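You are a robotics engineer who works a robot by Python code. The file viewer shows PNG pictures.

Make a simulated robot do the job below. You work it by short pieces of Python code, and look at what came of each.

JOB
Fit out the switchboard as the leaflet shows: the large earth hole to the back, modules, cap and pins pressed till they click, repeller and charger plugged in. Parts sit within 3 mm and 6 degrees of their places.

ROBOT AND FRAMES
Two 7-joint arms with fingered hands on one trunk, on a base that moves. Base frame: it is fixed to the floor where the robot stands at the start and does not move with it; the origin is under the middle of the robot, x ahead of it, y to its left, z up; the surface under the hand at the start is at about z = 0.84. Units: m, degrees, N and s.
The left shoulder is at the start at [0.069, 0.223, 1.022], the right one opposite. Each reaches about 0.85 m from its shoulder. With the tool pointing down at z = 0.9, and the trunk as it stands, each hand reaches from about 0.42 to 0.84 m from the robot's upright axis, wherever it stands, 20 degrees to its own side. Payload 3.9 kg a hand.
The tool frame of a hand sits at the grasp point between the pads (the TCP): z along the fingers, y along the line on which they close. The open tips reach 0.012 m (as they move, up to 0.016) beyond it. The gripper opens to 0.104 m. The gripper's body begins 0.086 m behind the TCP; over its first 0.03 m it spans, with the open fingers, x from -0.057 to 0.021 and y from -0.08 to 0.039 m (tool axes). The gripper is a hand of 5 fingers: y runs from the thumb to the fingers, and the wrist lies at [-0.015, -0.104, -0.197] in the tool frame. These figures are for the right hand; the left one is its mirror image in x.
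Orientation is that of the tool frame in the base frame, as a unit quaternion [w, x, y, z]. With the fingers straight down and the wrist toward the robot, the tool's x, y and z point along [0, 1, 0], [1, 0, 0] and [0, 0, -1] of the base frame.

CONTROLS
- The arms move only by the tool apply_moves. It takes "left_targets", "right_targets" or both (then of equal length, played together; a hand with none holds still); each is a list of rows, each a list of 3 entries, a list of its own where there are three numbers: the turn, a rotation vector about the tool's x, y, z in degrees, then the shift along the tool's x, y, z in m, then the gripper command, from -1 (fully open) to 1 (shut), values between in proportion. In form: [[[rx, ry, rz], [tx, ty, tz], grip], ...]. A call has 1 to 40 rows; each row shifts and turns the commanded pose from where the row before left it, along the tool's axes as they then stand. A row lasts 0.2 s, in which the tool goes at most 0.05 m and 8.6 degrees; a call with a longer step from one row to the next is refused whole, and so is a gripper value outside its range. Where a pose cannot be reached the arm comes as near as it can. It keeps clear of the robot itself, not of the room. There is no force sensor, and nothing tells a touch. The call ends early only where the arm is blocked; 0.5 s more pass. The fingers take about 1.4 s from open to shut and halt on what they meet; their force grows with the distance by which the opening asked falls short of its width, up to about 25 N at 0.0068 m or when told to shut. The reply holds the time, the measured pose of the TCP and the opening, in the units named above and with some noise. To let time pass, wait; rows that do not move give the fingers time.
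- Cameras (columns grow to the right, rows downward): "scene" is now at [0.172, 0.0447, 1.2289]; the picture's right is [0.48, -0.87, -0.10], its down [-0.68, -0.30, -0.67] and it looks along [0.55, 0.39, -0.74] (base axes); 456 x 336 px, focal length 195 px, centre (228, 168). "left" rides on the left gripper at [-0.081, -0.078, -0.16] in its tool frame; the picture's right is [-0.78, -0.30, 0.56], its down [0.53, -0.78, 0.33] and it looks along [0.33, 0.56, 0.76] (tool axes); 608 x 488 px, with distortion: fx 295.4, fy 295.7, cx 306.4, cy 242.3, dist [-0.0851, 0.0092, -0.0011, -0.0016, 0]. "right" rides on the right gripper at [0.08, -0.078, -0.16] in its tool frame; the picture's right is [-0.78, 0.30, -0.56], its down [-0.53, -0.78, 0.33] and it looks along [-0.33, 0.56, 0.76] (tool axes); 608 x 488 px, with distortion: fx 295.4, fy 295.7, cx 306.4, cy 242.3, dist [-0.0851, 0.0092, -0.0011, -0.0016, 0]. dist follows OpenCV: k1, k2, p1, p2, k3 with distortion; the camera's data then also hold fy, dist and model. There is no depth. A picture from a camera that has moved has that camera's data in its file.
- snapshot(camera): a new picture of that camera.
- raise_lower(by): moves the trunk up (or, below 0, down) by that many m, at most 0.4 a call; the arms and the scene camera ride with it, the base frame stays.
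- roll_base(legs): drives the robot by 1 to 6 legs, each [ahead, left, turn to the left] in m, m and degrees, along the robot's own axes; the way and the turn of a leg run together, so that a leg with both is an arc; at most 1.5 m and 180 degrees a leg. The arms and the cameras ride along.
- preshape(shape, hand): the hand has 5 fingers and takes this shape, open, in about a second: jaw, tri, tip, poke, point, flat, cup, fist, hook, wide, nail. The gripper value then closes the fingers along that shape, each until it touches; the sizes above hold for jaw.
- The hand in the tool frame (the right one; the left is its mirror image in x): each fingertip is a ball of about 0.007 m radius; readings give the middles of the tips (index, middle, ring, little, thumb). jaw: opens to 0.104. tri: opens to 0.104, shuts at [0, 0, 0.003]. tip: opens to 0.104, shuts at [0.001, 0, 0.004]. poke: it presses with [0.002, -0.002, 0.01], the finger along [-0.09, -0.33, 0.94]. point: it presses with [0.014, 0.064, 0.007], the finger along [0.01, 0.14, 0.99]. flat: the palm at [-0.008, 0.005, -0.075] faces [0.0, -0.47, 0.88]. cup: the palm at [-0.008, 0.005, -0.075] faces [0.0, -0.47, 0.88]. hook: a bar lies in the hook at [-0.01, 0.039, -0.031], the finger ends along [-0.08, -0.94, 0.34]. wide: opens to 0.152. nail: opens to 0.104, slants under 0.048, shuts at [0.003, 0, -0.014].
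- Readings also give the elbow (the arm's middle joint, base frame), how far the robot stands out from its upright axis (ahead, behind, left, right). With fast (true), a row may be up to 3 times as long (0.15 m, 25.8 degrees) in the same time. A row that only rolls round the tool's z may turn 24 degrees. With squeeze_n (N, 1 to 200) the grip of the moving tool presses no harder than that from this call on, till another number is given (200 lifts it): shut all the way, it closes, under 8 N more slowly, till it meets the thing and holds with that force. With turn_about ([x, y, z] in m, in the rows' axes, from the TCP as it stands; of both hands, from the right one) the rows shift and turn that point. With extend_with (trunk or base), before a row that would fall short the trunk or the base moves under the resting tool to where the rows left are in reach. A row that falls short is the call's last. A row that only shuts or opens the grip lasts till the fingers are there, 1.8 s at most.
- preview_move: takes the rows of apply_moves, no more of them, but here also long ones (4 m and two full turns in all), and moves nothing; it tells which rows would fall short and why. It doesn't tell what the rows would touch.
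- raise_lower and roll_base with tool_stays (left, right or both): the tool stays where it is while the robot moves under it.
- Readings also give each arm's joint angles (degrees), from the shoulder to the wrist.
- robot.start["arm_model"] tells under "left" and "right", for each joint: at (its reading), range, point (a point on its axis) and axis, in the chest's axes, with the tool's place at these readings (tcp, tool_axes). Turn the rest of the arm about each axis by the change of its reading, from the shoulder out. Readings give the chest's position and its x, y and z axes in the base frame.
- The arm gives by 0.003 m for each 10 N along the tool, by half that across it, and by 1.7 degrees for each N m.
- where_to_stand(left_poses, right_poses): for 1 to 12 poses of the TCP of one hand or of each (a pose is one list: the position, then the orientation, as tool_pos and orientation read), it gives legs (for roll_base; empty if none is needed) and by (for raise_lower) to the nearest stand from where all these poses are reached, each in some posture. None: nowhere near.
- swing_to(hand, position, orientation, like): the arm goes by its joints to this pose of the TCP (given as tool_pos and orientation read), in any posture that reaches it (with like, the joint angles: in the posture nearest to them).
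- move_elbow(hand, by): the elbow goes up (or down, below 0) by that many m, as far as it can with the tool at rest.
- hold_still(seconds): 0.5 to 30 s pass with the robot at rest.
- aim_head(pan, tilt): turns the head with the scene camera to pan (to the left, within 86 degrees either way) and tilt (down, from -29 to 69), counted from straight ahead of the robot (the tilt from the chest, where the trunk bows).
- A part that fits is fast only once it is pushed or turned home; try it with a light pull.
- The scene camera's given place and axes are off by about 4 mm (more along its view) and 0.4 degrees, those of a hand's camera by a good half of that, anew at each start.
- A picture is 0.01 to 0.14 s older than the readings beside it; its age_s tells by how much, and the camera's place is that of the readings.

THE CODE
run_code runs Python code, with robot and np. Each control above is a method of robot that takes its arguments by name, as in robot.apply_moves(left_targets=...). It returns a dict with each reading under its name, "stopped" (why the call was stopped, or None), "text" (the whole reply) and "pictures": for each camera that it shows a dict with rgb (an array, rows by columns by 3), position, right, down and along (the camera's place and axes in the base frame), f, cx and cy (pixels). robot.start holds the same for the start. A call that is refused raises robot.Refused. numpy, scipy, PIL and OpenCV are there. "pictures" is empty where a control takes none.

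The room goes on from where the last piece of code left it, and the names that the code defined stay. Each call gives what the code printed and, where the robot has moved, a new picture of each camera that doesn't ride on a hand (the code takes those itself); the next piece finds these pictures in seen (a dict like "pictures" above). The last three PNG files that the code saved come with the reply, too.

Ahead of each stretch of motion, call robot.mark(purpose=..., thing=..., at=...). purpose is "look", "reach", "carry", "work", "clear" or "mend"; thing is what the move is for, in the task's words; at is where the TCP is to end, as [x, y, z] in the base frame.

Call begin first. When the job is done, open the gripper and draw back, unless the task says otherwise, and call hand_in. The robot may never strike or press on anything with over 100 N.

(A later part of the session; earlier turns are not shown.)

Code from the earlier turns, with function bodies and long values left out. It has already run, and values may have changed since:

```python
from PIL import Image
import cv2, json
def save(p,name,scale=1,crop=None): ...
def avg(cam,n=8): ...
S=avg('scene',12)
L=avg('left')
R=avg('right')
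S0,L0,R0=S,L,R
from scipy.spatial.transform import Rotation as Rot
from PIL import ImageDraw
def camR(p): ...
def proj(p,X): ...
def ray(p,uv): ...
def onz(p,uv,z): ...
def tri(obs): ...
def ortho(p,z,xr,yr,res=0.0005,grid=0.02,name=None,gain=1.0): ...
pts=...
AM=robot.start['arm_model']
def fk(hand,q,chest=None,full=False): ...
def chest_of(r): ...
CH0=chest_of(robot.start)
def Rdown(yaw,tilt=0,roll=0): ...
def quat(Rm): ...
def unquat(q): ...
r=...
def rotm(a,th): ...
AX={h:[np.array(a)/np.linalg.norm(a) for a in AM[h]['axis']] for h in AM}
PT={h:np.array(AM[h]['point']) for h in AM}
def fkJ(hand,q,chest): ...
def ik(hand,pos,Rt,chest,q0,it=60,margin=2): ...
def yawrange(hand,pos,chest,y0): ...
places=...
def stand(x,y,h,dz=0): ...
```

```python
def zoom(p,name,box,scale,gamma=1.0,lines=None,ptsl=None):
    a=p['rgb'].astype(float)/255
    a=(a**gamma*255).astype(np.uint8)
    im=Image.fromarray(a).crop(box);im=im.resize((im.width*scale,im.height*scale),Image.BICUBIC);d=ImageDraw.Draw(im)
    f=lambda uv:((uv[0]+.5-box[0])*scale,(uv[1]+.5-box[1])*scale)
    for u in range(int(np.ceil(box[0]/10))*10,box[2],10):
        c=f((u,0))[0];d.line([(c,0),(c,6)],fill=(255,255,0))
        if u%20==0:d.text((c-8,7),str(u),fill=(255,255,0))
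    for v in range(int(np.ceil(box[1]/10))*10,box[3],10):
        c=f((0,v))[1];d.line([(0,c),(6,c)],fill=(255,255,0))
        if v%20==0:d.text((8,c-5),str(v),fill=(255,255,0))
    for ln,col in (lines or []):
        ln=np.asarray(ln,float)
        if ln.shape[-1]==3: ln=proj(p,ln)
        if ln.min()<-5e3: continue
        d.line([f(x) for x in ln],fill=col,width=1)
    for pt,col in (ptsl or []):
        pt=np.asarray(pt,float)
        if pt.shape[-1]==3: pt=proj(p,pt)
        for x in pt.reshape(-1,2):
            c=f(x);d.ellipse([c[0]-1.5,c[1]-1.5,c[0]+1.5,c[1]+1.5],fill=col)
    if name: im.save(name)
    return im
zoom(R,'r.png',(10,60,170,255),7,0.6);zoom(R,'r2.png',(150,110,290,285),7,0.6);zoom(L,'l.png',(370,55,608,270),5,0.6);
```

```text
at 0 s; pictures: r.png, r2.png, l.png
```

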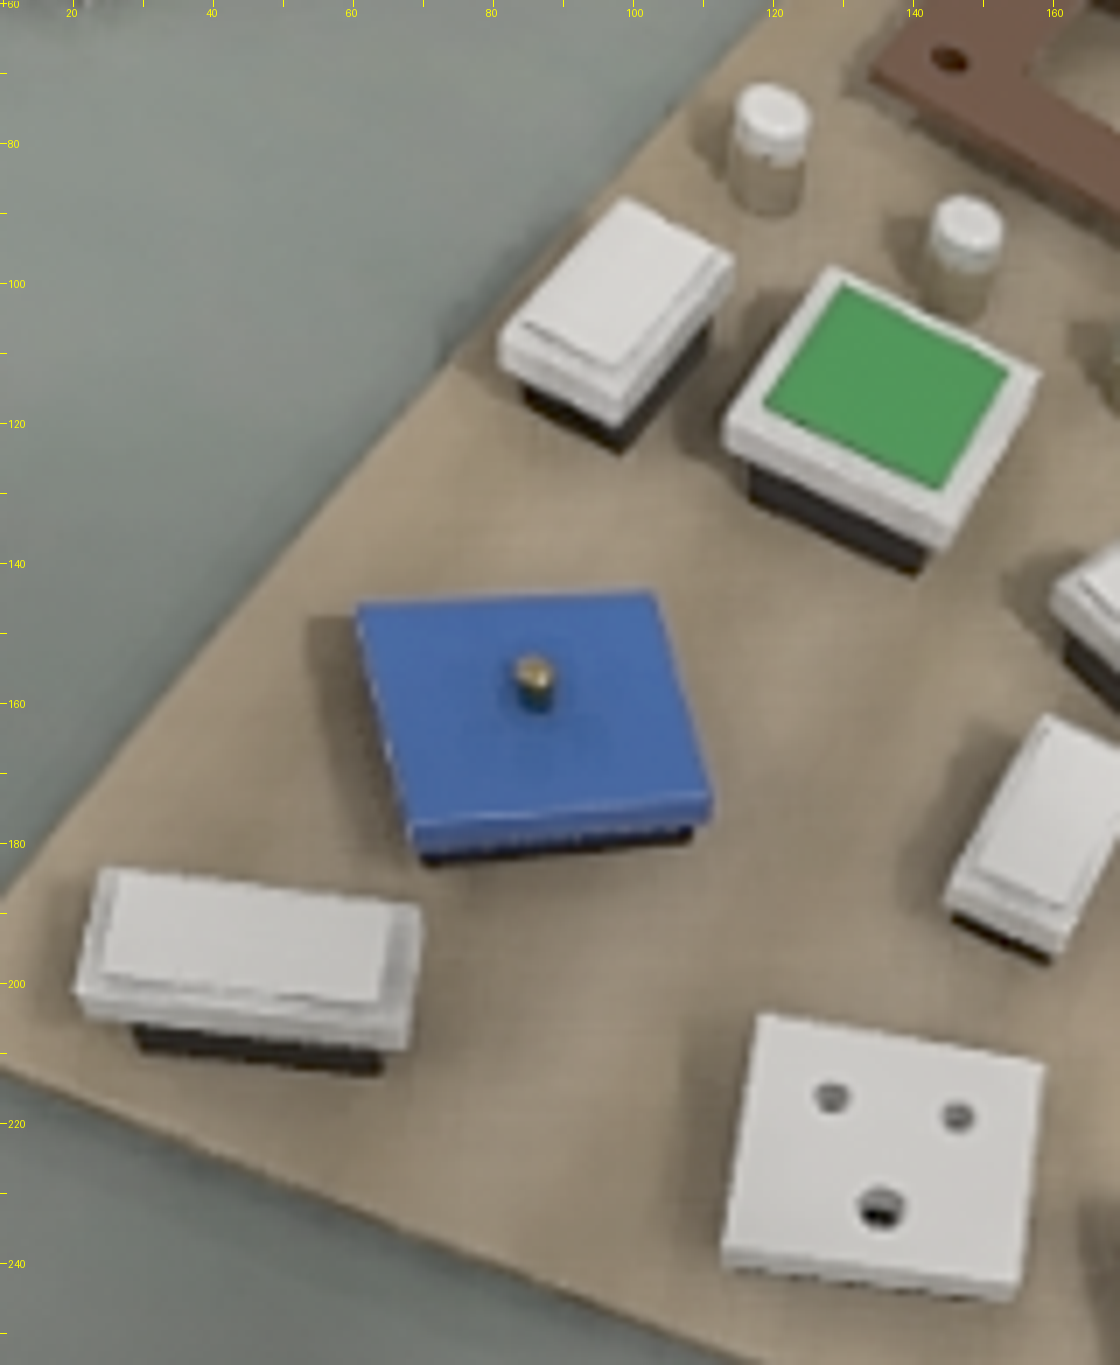

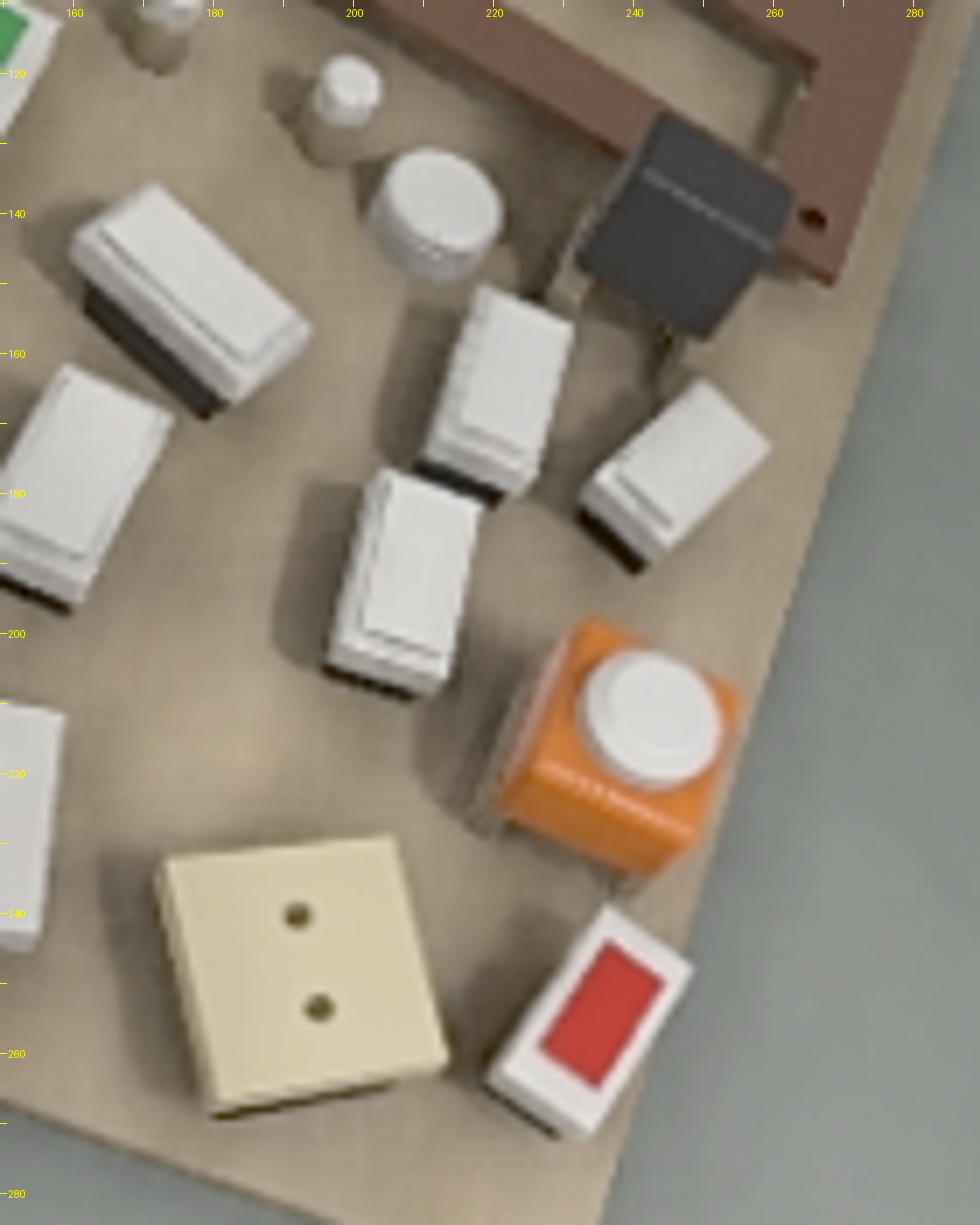

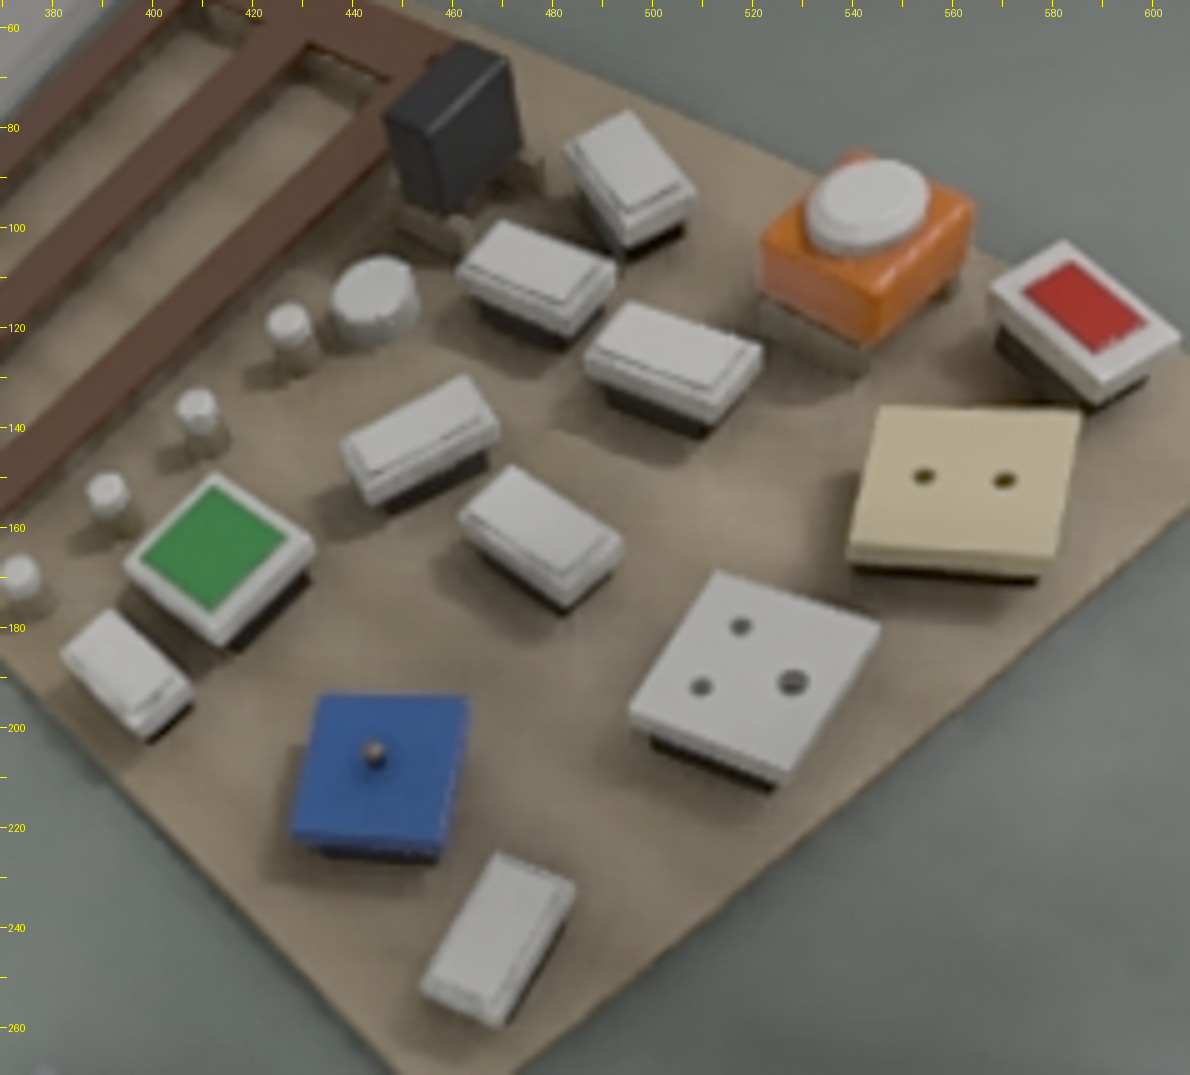

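```python
from scipy.spatial.transform import Slerp
import pickle
def reading(n=10,cam='scene'):
    rs=[robot.snapshot(camera=cam) for _ in range(n)];return merge(rs)
def merge(rs):
    o={}
    for h in('left','right'):
        o[h]=(np.mean([r[h+'_tool_pos'] for r in rs],0),Rot.from_matrix([unquat(r[h+'_orientation']) for r in rs]).mean().as_matrix())
        o[h+'_tips']=np.mean([r[h+'_fingertips'] for r in rs],0);o[h+'_gap']=np.mean([r[h+'_finger_gap'] for r in rs])
        o[h+'_q']=np.mean([r[h+'_joint angles'] for r in rs],0)
    o['sd']=np.std([r['left_tool_pos'] for r in rs],0);o['last']=rs[-1]
    return o
st=reading(20);print(st['left'],st['right'],st['sd'])
CMD={h:[st[h][0].copy(),st[h][1].copy(),-1.0] for h in('left','right')}
def g_of(gap): return float(np.clip(1-2*gap/0.104,-1,1))
def rows_from(hand,poses,start=None):
    p,Rm=(start or CMD[hand])[:2];rows=[]
    for (p2,R2,g) in poses:
        rows.append([[float(v) for v in np.degrees(Rot.from_matrix(Rm.T@R2).as_rotvec())],[float(v) for v in Rm.T@(np.array(p2)-p)],float(g)]);p,Rm=np.array(p2),R2
    return rows
def path(hand,wps,Rend=None,g=None,v=0.035,w=7.5,n=None,blend=0.03,rspan=(0,1),gspan=(0,1),start=None,yawdir=None,ease=True):
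    """poses along a polyline with rounded corners; the turn and the grip run along with it"""
    p0,R0,g0=(start or CMD[hand]);Rend=R0 if Rend is None else Rend;g=g0 if g is None else g
    P=[np.array(p0)]+[np.array(x,float) for x in wps];D=[P[0]]
    for i in range(1,len(P)-1):
        a,b,c=P[i-1],P[i],P[i+1];la,lc=np.linalg.norm(b-a),np.linalg.norm(c-b)
        ra=min(blend,la*0.5);rc=min(blend,lc*0.5)
        s=b+(a-b)/max(la,1e-9)*ra;e=b+(c-b)/max(lc,1e-9)*rc
        for t in np.linspace(0,1,12):D.append((1-t)**2*s+2*t*(1-t)*b+t*t*e)
    D.append(P[-1]);D=np.array(D);s=np.r_[0,np.cumsum(np.linalg.norm(np.diff(D,axis=0),axis=1)+1e-9)]
    rv=Rot.from_matrix(Rend@R0.T).as_rotvec();ang=np.linalg.norm(rv)
    if yawdir is not None and rv[2]*yawdir<0 and ang>1: rv=-rv/ang*(2*np.pi-ang);ang=np.linalg.norm(rv)
    def prof(n):
        w_=np.ones(n)
        if ease and n>=4: w_[0]=w_[-1]=0.45; w_[1]=w_[-2]=0.85
        return np.cumsum(w_)/w_.sum()
    if n is None:
        n=1
        while True:
            du=np.diff(np.r_[0,prof(n)]).max()
            if du*s[-1]<=v and du*np.degrees(ang)/(rspan[1]-rspan[0])<=w:break
            n+=1
    out=[]
    for u in prof(n):
        p=np.array([np.interp(u*s[-1],s,D[:,k]) for k in range(3)])
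        ur=np.clip((u-rspan[0])/(rspan[1]-rspan[0]),0,1);ug=np.clip((u-gspan[0])/max(gspan[1]-gspan[0],1e-6),0,1)
        out.append((p,Rot.from_rotvec(rv*ur).as_matrix()@R0,g0+(g-g0)*ug))
    return out
def ypr(Rm):
    yaw=np.degrees(np.arctan2(Rm[1,1],Rm[0,1]));e=Rot.from_matrix(Rdown(yaw).T@Rm).as_euler('xyz',degrees=True);return np.round([yaw,e[0],e[1]],2)
LOG=[]
def run(left=None,right=None,quiet=False,**kw):
    a={}
    if left and right:
        n=max(len(left),len(right));left=left+[left[-1]]*(n-len(left));right=right+[right[-1]]*(n-len(right))
    if left:a['left_targets']=rows_from('left',left)
    if right:a['right_targets']=rows_from('right',right)
    r=robot.apply_moves(**a,**kw);LOG.append(r['text'])
    for h,ps in(('left',left),('right',right)):
        if ps:
            CMD[h]=[np.array(ps[-1][0]),ps[-1][1],ps[-1][2]]
            if not quiet or r['stopped']:print(h,'t',r['time_s'],'pos',r[h+'_tool_pos'],'err mm',np.round((np.array(r[h+'_tool_pos'])-CMD[h][0])*1e3,1),'ypr',ypr(unquat(r[h+'_orientation'])),'gap',r[h+'_finger_gap'],'q',r[h+'_joint angles'])
    if r['stopped']:print('STOPPED',r['stopped'],r['text']);raise RuntimeError('stopped')
    return r
def prev(left=None,right=None):
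    a={}
    if left:a['left_targets']=rows_from('left',left)
    if right:a['right_targets']=rows_from('right',right)
    r=robot.preview_move(**a);print(r['text']);return r
def campose(hand,p,Rm):
    c={'left':([-0.081,-0.078,-0.16],[-0.78,-0.30,0.56],[0.53,-0.78,0.33],[0.33,0.56,0.76]),'right':([0.08,-0.078,-0.16],[-0.78,0.30,-0.56],[-0.53,-0.78,0.33],[-0.33,0.56,0.76])}[hand]
    d={k:L0[k] for k in('f','fy','cx','cy','dist')};d.update(position=p+Rm@c[0],right=Rm@c[1],down=Rm@c[2],along=Rm@c[3]);return d
key=np.array([[0.548,-0.044,.87],[0.72,0.03,.88],[0.70,0.243,.86],[0.484,0.183,.87],[0.29,0.49,.88],[0.5,0.32,.88],[0.37,0.28,.88],[0.92,0.03,0.86]])
for pos,y,t,ro in [((0.42,-0.25,1.0),45,0,0),((0.44,-0.25,1.02),40,-25,0),((0.44,-0.25,1.02),40,-25,15),((0.44,-0.25,1.02),50,-25,-15)]:
    c=campose('right',np.array(pos),Rdown(y,t,ro));print(y,t,ro,c['position'],Rdown(y,t,ro)[:,2],np.round(proj(c,key)).tolist(),ik('right',np.array(pos),Rdown(y,t,ro),CH0,AM['right']['at'])[:2])
```

```text
Traceback (most recent call last):
  File "code7", line 14, in <module>
    st=reading(20);print(st['left'],st['right'],st['sd'])
  File "code7", line 5, in reading
    rs=[robot.snapshot(camera=cam) for _ in range(n)];return merge(rs)
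                                                             ~~~~~^^^^
  File "code7", line 9, in merge
    o[h]=(np.mean([r[h+'_tool_pos'] for r in rs],0),Rot.from_matrix([unquat(r[h+'_orientation']) for r in rs]).mean().as_matrix())
                   ~^^^^^^^^^^^^^^^
KeyError: 'left_tool_pos'
at 0 s; pictures: none, as the robot has not moved
```

```python
r=robot.snapshot(camera='left');print({k:v for k,v in r.items() if k!='pictures'})
for i in range(4):
    p=robot.snapshot(camera='left')['pictures']['left'];print(p['position'],p['along'],p['right'],p['age_s'])
print([m for m in dir(robot) if not m.startswith('_')])
```

```text
{'stopped': None, 'text': 'taken', 'taken': ''}
[0.3227 0.2275 1.3121] [ 0.5555  0.3333 -0.7618] [-0.2967 -0.7764 -0.5561] 0.081
[0.3227 0.2275 1.3121] [ 0.5555  0.3333 -0.7618] [-0.2967 -0.7764 -0.5561] 0.081
[0.3227 0.2275 1.3121] [ 0.5555  0.3333 -0.7618] [-0.2967 -0.7764 -0.5561] 0.081
[0.3227 0.2275 1.3121] [ 0.5555  0.3333 -0.7618] [-0.2967 -0.7764 -0.5561] 0.081
['Refused', 'start']
at 0 s; pictures: none, as the robot has not moved
```

```python
a=robot.snapshot(camera='left')['pictures']['left']['rgb'].astype(float);b=robot.snapshot(camera='left')['pictures']['left']['rgb'].astype(float);print('noise',np.std(a-b))
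CMD={h:[np.array(robot.start[h+'_tool_pos']),Rdown(0),-1.0] for h in('left','right')}
def g_of(gap): return float(np.clip(1-2*gap/0.104,-1,1))
def rows_from(hand,poses,start=None):
    p,Rm=(start or CMD[hand])[:2];rows=[]
    for (p2,R2,g) in poses:
        rows.append([[float(v) for v in np.degrees(Rot.from_matrix(Rm.T@R2).as_rotvec())],[float(v) for v in Rm.T@(np.array(p2)-p)],float(g)]);p,Rm=np.array(p2),R2
    return rows
def path(hand,wps,Rend=None,g=None,v=0.035,w=7.5,n=None,blend=0.03,rspan=(0,1),gspan=(0,1),start=None,yawdir=None,ease=True):
    p0,R0_,g0=(start or CMD[hand]);Rend=R0_ if Rend is None else Rend;g=g0 if g is None else g
    P=[np.array(p0)]+[np.array(x,float) for x in wps];D=[P[0]]
    for i in range(1,len(P)-1):
        a,b,c=P[i-1],P[i],P[i+1];la,lc=np.linalg.norm(b-a),np.linalg.norm(c-b)
        ra=min(blend,la*0.5);rc=min(blend,lc*0.5)
        s=b+(a-b)/max(la,1e-9)*ra;e=b+(c-b)/max(lc,1e-9)*rc
        for t in np.linspace(0,1,12):D.append((1-t)**2*s+2*t*(1-t)*b+t*t*e)
    D.append(P[-1]);D=np.array(D);s=np.r_[0,np.cumsum(np.linalg.norm(np.diff(D,axis=0),axis=1)+1e-9)]
    rv=Rot.from_matrix(Rend@R0_.T).as_rotvec();ang=np.linalg.norm(rv)
    if yawdir is not None and rv[2]*yawdir<0 and ang>1: rv=-rv/ang*(2*np.pi-ang);ang=np.linalg.norm(rv)
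    def prof(n):
        w_=np.ones(n)
        if ease and n>=4: w_[0]=w_[-1]=0.45; w_[1]=w_[-2]=0.85
        return np.cumsum(w_)/w_.sum()
    if n is None:
        n=1
        while True:
            du=np.diff(np.r_[0,prof(n)]).max()
            if du*s[-1]<=v and du*np.degrees(ang)/(rspan[1]-rspan[0])<=w:break
            n+=1
    out=[]
    for u in prof(n):
        p=np.array([np.interp(u*s[-1],s,D[:,k]) for k in range(3)])
        ur=np.clip((u-rspan[0])/(rspan[1]-rspan[0]),0,1);ug=np.clip((u-gspan[0])/max(gspan[1]-gspan[0],1e-6),0,1)
        out.append((p,Rot.from_rotvec(rv*ur).as_matrix()@R0_,float(np.clip(g0+(g-g0)*ug,-1,1))))
    return out
def ypr(Rm):
    yaw=np.degrees(np.arctan2(Rm[1,1],Rm[0,1]));e=Rot.from_matrix(Rdown(yaw).T@Rm).as_euler('xyz',degrees=True);return np.round([yaw,e[0],e[1]],2)
LOG=[];LAST=robot.start
def run(left=None,right=None,quiet=False,**kw):
    global LAST
    a={}
    if left and right:
        n=max(len(left),len(right));left=left+[left[-1]]*(n-len(left));right=right+[right[-1]]*(n-len(right))
    if left:a['left_targets']=rows_from('left',left)
    if right:a['right_targets']=rows_from('right',right)
    r=robot.apply_moves(**a,**kw);LOG.append(r['text']);LAST=r
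    for h,ps in(('left',left),('right',right)):
        if ps:
            CMD[h]=[np.array(ps[-1][0]),ps[-1][1],ps[-1][2]]
            if not quiet or r['stopped']:print(h,'t',r['time_s'],'pos',r[h+'_tool_pos'],'err mm',np.round((np.array(r[h+'_tool_pos'])-CMD[h][0])*1e3,1),'ypr',ypr(unquat(r[h+'_orientation'])),'gap',r[h+'_finger_gap'],'q',r[h+'_joint angles'])
    if r['stopped']:print('STOPPED',r['stopped'],r['text']);raise RuntimeError('stopped')
    return r
def prev(left=None,right=None):
    a={}
    if left:a['left_targets']=rows_from('left',left)
    if right:a['right_targets']=rows_from('right',right)
    r=robot.preview_move(**a);print(r['text']);return r
def campose(hand,p,Rm):
    c={'left':([-0.081,-0.078,-0.16],[-0.78,-0.30,0.56],[0.53,-0.78,0.33],[0.33,0.56,0.76]),'right':([0.08,-0.078,-0.16],[-0.78,0.30,-0.56],[-0.53,-0.78,0.33],[-0.33,0.56,0.76])}[hand]
    d={k:L0[k] for k in('f','fy','cx','cy','dist')};d.update(position=p+Rm@c[0],right=Rm@c[1],down=Rm@c[2],along=Rm@c[3]);return d
key=np.array([[0.548,-0.044,.87],[0.72,0.03,.88],[0.70,0.243,.86],[0.484,0.183,.87],[0.29,0.49,.88],[0.5,0.32,.88],[0.37,0.28,.88],[0.92,0.03,0.86]])
for pos,y,t,ro in [((0.42,-0.25,1.0),45,0,0),((0.44,-0.25,1.02),40,-25,0),((0.44,-0.25,1.02),40,-25,15),((0.44,-0.25,1.02),50,-25,-15)]:
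    c=campose('right',np.array(pos),Rdown(y,t,ro));print(y,t,ro,c['position'],Rdown(y,t,ro)[:,2],np.round(proj(c,key)).tolist(),ik('right',np.array(pos),Rdown(y,t,ro),CH0,AM['right']['at'])[:2])
```

```text
noise 1.9533243393121256
45 0 0 [ 0.3083 -0.2486  1.16  ] [ 0.  0. -1.] [[271.0, 145.0], [341.0, 110.0], [287.0, 26.0], [185.0, 11.0], [-14.0, -205.0], [178.0, -52.0], [86.0, -68.0], [396.0, 126.0]] (array([  82.019 ,   61.4148,  -26.7348,  119.0254,  -82.1595,   97.8575, -170.    ]), np.float64(0.0002745570530508926))
40 -25 0 [ 0.2826 -0.2776  1.132 ] [ 0.3237  0.2717 -0.9063] [[192.0, 215.0], [252.0, 182.0], [190.0, 118.0], [91.0, 104.0], [-125.0, -73.0], [80.0, 54.0], [-16.0, 34.0], [301.0, 194.0]] (array([  53.2778,   61.3831,    3.9716,  127.8407,  -89.9896,   80.4476, -170.    ]), np.float64(0.005540147117265183))
40 -25 15 [ 0.303  -0.3019  1.1489] [ 0.173   0.4513 -0.8754] [[212.0, 239.0], [267.0, 195.0], [199.0, 150.0], [106.0, 160.0], [-74.0, 69.0], [89.0, 119.0], [6.0, 125.0], [320.0, 195.0]] (array([  47.8462,   72.3838,    0.1615,  121.3632,  -74.8522,   66.537 , -170.    ]), np.float64(0.00011927937337676129))
50 -25 -15 [ 0.2697 -0.2876  1.1075] [ 0.4513  0.173  -0.8754] [[202.0, 203.0], [264.0, 193.0], [224.0, 118.0], [141.0, 73.0], [13.0, -127.0], [145.0, 27.0], [67.0, -21.0], [304.0, 220.0]] (array([ 168.    ,   84.1084, -127.8672,  136.1991,  -90.8916,   45.4497, -170.    ]), np.float64(0.04610574278110831))
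at 0 s; pictures: none, as the robot has not moved
```

```python
for pos,y,t,ro in [((0.46,-0.24,1.04),35,-20,25),((0.48,-0.24,1.04),40,-25,25),((0.50,-0.25,1.04),45,-25,25),((0.50,-0.25,1.04),45,-15,35)]:
    c=campose('right',np.array(pos),Rdown(y,t,ro));print(y,t,ro,c['position'],Rdown(y,t,ro)[:,2],np.round(proj(c,key)).tolist(),ik('right',np.array(pos),Rdown(y,t,ro),CH0,AM['right']['at'])[:2])
pr=path('right',[(0.48,-0.25,1.04)],Rdown(40,-25,25))
pl=path('left',[(0.50,0.22,1.02)],Rdown(25),g=g_of(0.075),n=len(pr))
print(len(pr));prev(pl,pr)
s2=list(pl[-1]);pl2=path('left',[(0.552,0.181,0.93),(0.552,0.181,0.87)],Rdown(48),start=s2)
prev(pl+pl2)
```

```text
35 -20 25 [ 0.3435 -0.2969  1.1859] [ 0.0524  0.5215 -0.8517] [[215.0, 258.0], [266.0, 197.0], [193.0, 161.0], [102.0, 195.0], [-77.0, 140.0], [80.0, 155.0], [3.0, 181.0], [323.0, 182.0]] (array([  81.061 ,   76.7347,  -36.6125,  114.1455,  -67.922 ,   62.6611, -162.6619]), np.float64(0.0001670861824432091))
40 -25 25 [ 0.3579 -0.3096  1.1754] [ 0.0775  0.5651 -0.8214] [[208.0, 275.0], [264.0, 216.0], [195.0, 180.0], [100.0, 210.0], [-66.0, 151.0], [83.0, 170.0], [4.0, 192.0], [324.0, 205.0]] (array([  75.8404,   73.8971,  -32.8725,  110.3791,  -66.1459,   60.179 , -170.    ]), np.float64(0.000273417720590724))
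45 -25 25 [ 0.3844 -0.33    1.1754] [ 0.028   0.5697 -0.8214] [[204.0, 274.0], [269.0, 219.0], [206.0, 181.0], [109.0, 205.0], [-36.0, 144.0], [98.0, 167.0], [21.0, 184.0], [334.0, 210.0]] (array([  65.3662,   38.5448,    5.3991,  101.9908,  -89.9882,   98.6794, -170.    ]), np.float64(0.0030340331129770103))
45 -15 35 [ 0.4256 -0.3407  1.1959] [-0.2087  0.5748 -0.7912] [[242.0, 259.0], [304.0, 196.0], [243.0, 163.0], [155.0, 200.0], [32.0, 159.0], [143.0, 164.0], [80.0, 190.0], [374.0, 178.0]] (array([  75.1615,   51.4866,  -17.6829,   90.4723,  -71.3893,   91.3294, -170.    ]), np.float64(0.00018897472894178092))
8
every row is in reach
left fingertips at the last pose, as now bent (base frame): [[0.554, 0.239, 1.017], [0.548, 0.254, 1.016], [0.541, 0.27, 1.02], [0.532, 0.283, 1.039], [0.445, 0.195, 1.018]]
right fingertips at the last pose, as now bent (base frame): [[0.522, -0.219, 1.063], [0.533, -0.229, 1.055], [0.542, -0.243, 1.052], [0.548, -0.266, 1.06], [0.431, -0.276, 1.017]]
every row is in reach
left fingertips at the last pose, as now bent (base frame): [[0.594, 0.22, 0.867], [0.582, 0.232, 0.866], [0.57, 0.244, 0.87], [0.557, 0.252, 0.889], [0.511, 0.137, 0.868]]
at 0 s; pictures: scene
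```

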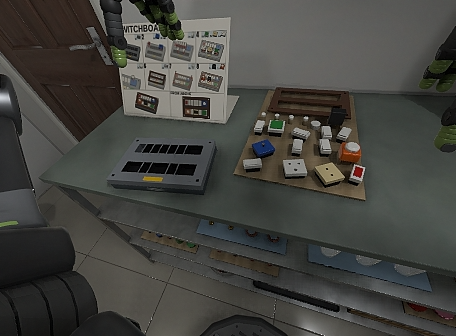

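```python
robot.mark(purpose='reach',thing='regulator module',at=[0.552,0.181,0.866])
r=robot.preshape(shape='tip',hand='left');print(r['text'])
pr=path('right',[(0.50,-0.26,1.04)],Rdown(40,-15,33))
pl=path('left',[(0.50,0.22,1.02)],Rdown(25),g=g_of(0.07),n=len(pr))
r=run(pl,pr);print(r['text'])
V={}
def grab(tag,n=8):
    d={c:avg(c,n) for c in('left','right','scene')};d['r']={k:v for k,v in LAST.items() if k!='pictures'};d['cmd']=[CMD['left'][0].copy(),CMD['left'][1].copy(),CMD['left'][2]];V[tag]=d;return d
d=grab('v1');save(d['left'],'l.png',2);save(d['right'],'r.png',2)
```

```text
time_s: 0.9
left_tool_pos: [0.4, 0.3074, 1.1517]
left_orientation: [0.0, 0.706, 0.708, -0.001]
left_finger_gap: 0.1033
left_shape: tip
left_fingertips: [[-0.0008, 0.0577, 0.003], [0.0085, -0.0034, -0.0418], [0.0252, -0.0082, -0.0498], [0.0372, -0.0082, -0.0556], [0.0002, -0.0584, 0.0022]]
left_joint angles: [134.1, 61.5, -60.0, 106.5, 95.4, -115.3, 45.7]
left_elbow: [0.2094, 0.501, 1.1211]
right_tool_pos: [0.4346, -0.0526, 1.1008]
right_orientation: [-0.001, 0.707, 0.707, -0.001]
right_finger_gap: 0.1038
right_shape: jaw
right_fingertips: [[0.0055, 0.0583, 0.0026], [-0.0116, 0.0588, 0.0042], [-0.0281, 0.0596, 0.0004], [-0.0433, 0.0567, -0.0188], [0.0001, -0.0588, 0.0019]]
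right_joint angles: [125.8, 22.9, -61.9, 106.4, -95.8, 115.1, -100.8]
right_elbow: [0.3466, -0.3319, 1.1555]
trunk travel left (down, up): [-0.15, 0.241]
robot x, y, heading: [0.0041, -0.0014, -0.1]
stands out: [0.51, 0.432, 0.58, 0.404]
chest position: [0.0314, 0.0009, 1.0295]
chest axes: [[0.9783, -0.0002, -0.2074], [0.0, 1.0, -0.0012], [0.2074, 0.0012, 0.9783]]
head pan, tilt: [29.5, 37.6]
left t 4.1 pos [0.4999, 0.2201, 1.0213] err mm [-0.1  0.1  1.3] ypr [24.91  0.32  0.07] gap 0.0726 q [127.9, 48.0, -83.6, 112.1, 78.4, -105.4, 83.1]
right t 4.1 pos [0.4997, -0.2622, 1.0405] err mm [-0.3 -2.2  0.5] ypr [ 31.86 -14.92  33.15] gap 0.1036 q [85.7, 65.8, -39.7, 94.1, -60.9, 76.4, -172.6]
time_s: 4.1
left_tool_pos: [0.4999, 0.2201, 1.0213]
left_orientation: [-0.002, 0.538, 0.843, -0.002]
left_finger_gap: 0.0726
left_shape: tip
left_fingertips: [[0.0005, 0.0419, 0.0037], [0.0093, -0.0035, -0.0476], [0.0252, -0.007, -0.0549], [0.0349, -0.0081, -0.0624], [0.0005, -0.0435, 0.0026]]
left_joint angles: [127.9, 48.0, -83.6, 112.1, 78.4, -105.4, 83.1]
left_elbow: [0.2783, 0.4519, 1.1255]
right_tool_pos: [0.4997, -0.2622, 1.0405]
right_orientation: [-0.204, 0.434, 0.846, 0.232]
right_finger_gap: 0.1036
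right_shape: jaw
right_fingertips: [[0.0055, 0.0583, 0.0026], [-0.0116, 0.0588, 0.0042], [-0.0281, 0.0596, 0.0004], [-0.0433, 0.0567, -0.0188], [0.0001, -0.0588, 0.0019]]
right_joint angles: [85.7, 65.8, -39.7, 94.1, -60.9, 76.4, -172.6]
right_elbow: [0.2134, -0.5173, 0.9914]
left joints allow a turn about the tool's z of: [170.0, -110.0]
right joints allow a turn about the tool's z of: [150.0, 0.0]
trunk travel left (down, up): [-0.15, 0.241]
robot x, y, heading: [0.0041, -0.0014, -0.1]
stands out: [0.582, 0.432, 0.519, 0.589]
chest position: [0.0308, 0.0002, 1.0302]
chest axes: [[0.9781, 0.0001, -0.2079], [0.0, 1.0, 0.0006], [0.2079, -0.0006, 0.9781]]
head pan, tilt: [29.5, 37.6]
at 4 s; pictures: scene, l.png, r.png
```

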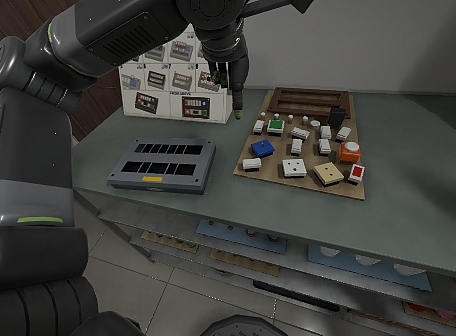

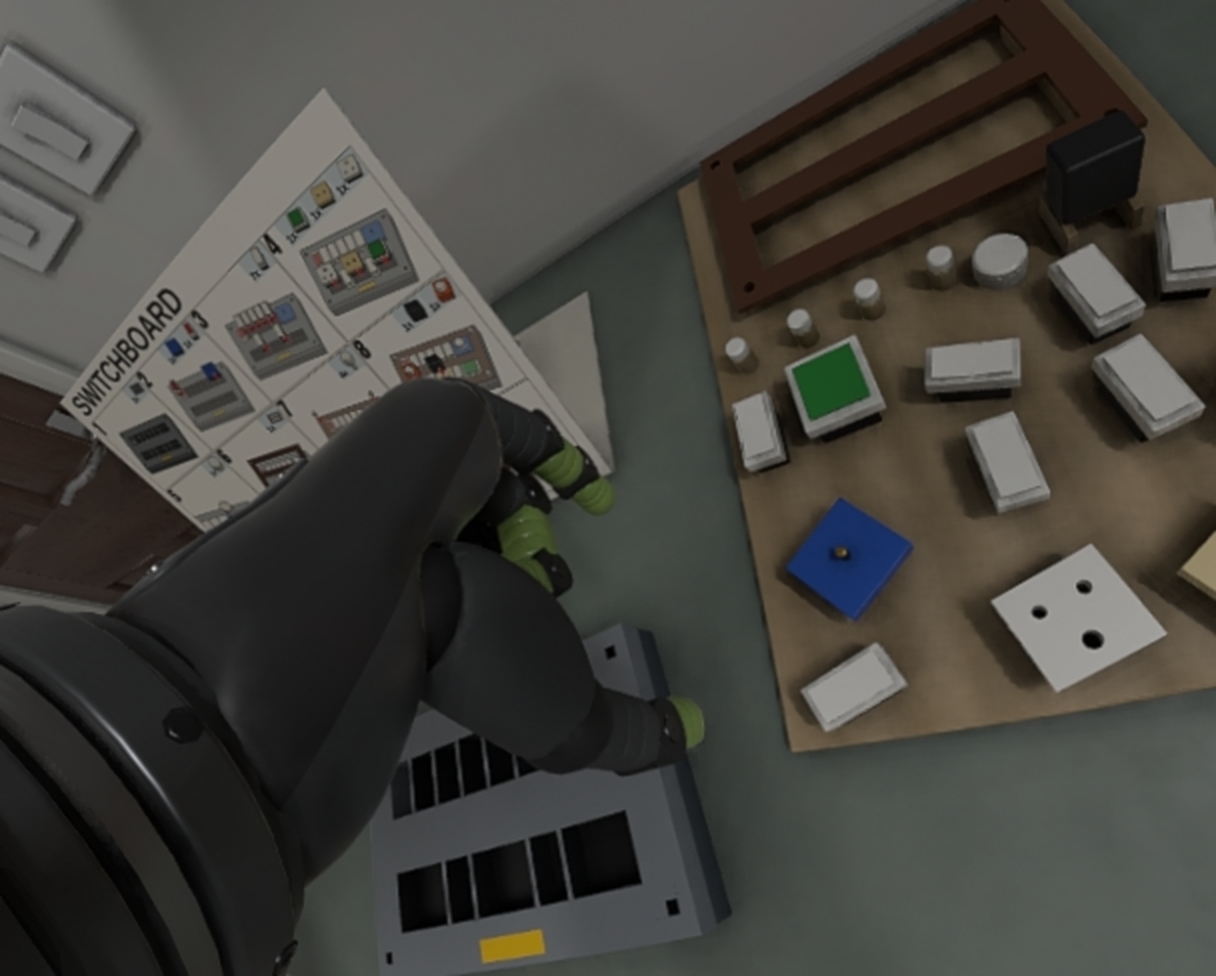

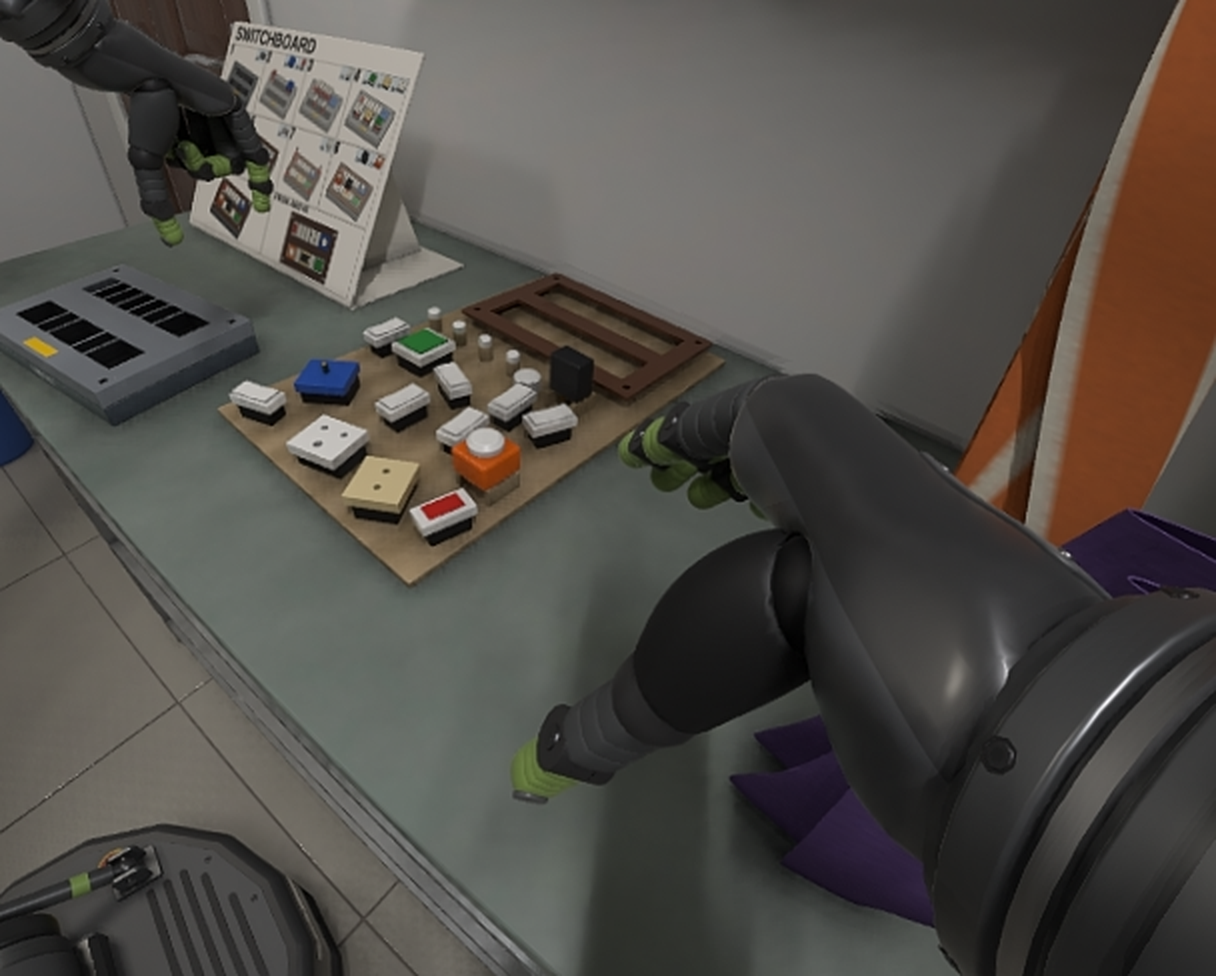

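```python
d=grab('v1',16)
def warp_leaf(p,name,box=(0,1,0,1),sc=1300):
    # leaflet plane from triangulated corners
    a=LF['BL'];u=LF['BR']-LF['BL'];v=LF['TR']-LF['BR']
    W=int(sc);H=int(sc*np.linalg.norm(v)*(box[3]-box[2])/np.linalg.norm(u)/(box[1]-box[0]))
    U,Vv=np.meshgrid(np.linspace(box[0],box[1],W),np.linspace(box[3],box[2],H))
    uv=proj(p,a+U[...,None]*u+Vv[...,None]*v).astype(np.float32)
    im=cv2.remap(p['rgb'],uv[...,0],uv[...,1],cv2.INTER_CUBIC).astype(float)
    Image.fromarray(np.clip(im*255/np.percentile(im,97),0,255).astype(np.uint8)).save(name)
LF={'BR':tri([(d['right'],(352/2-.5,307/2-.5)),(L0,(683/2-.5,463/2-.5))])[0],'TR':tri([(d['right'],(425/2-.5,52/2-.5)),(L0,(433/2-.5,232/2-.5)),(d['left'],(324/2-.5,88/2-.5))])[0],'BL':tri([(d['right'],(190/2-.5,222/2-.5)),(S0,(373/3-.5,344/3-.5))])[0]}
print(LF)
warp_leaf(d['left'],'l.png')
zoom(d['left'],'l2.png',(350,45,608,380),4,0.6);zoom(d['right'],'r.png',(105,140,310,290),6,0.7);
```

```text
{'BR': array([0.6408, 0.3552, 0.8441]), 'TR': array([0.7876, 0.3889, 1.1047]), 'BL': array([0.5505, 0.7823, 0.838 ])}
at 4 s; pictures: l.png, l2.png, r.png
```

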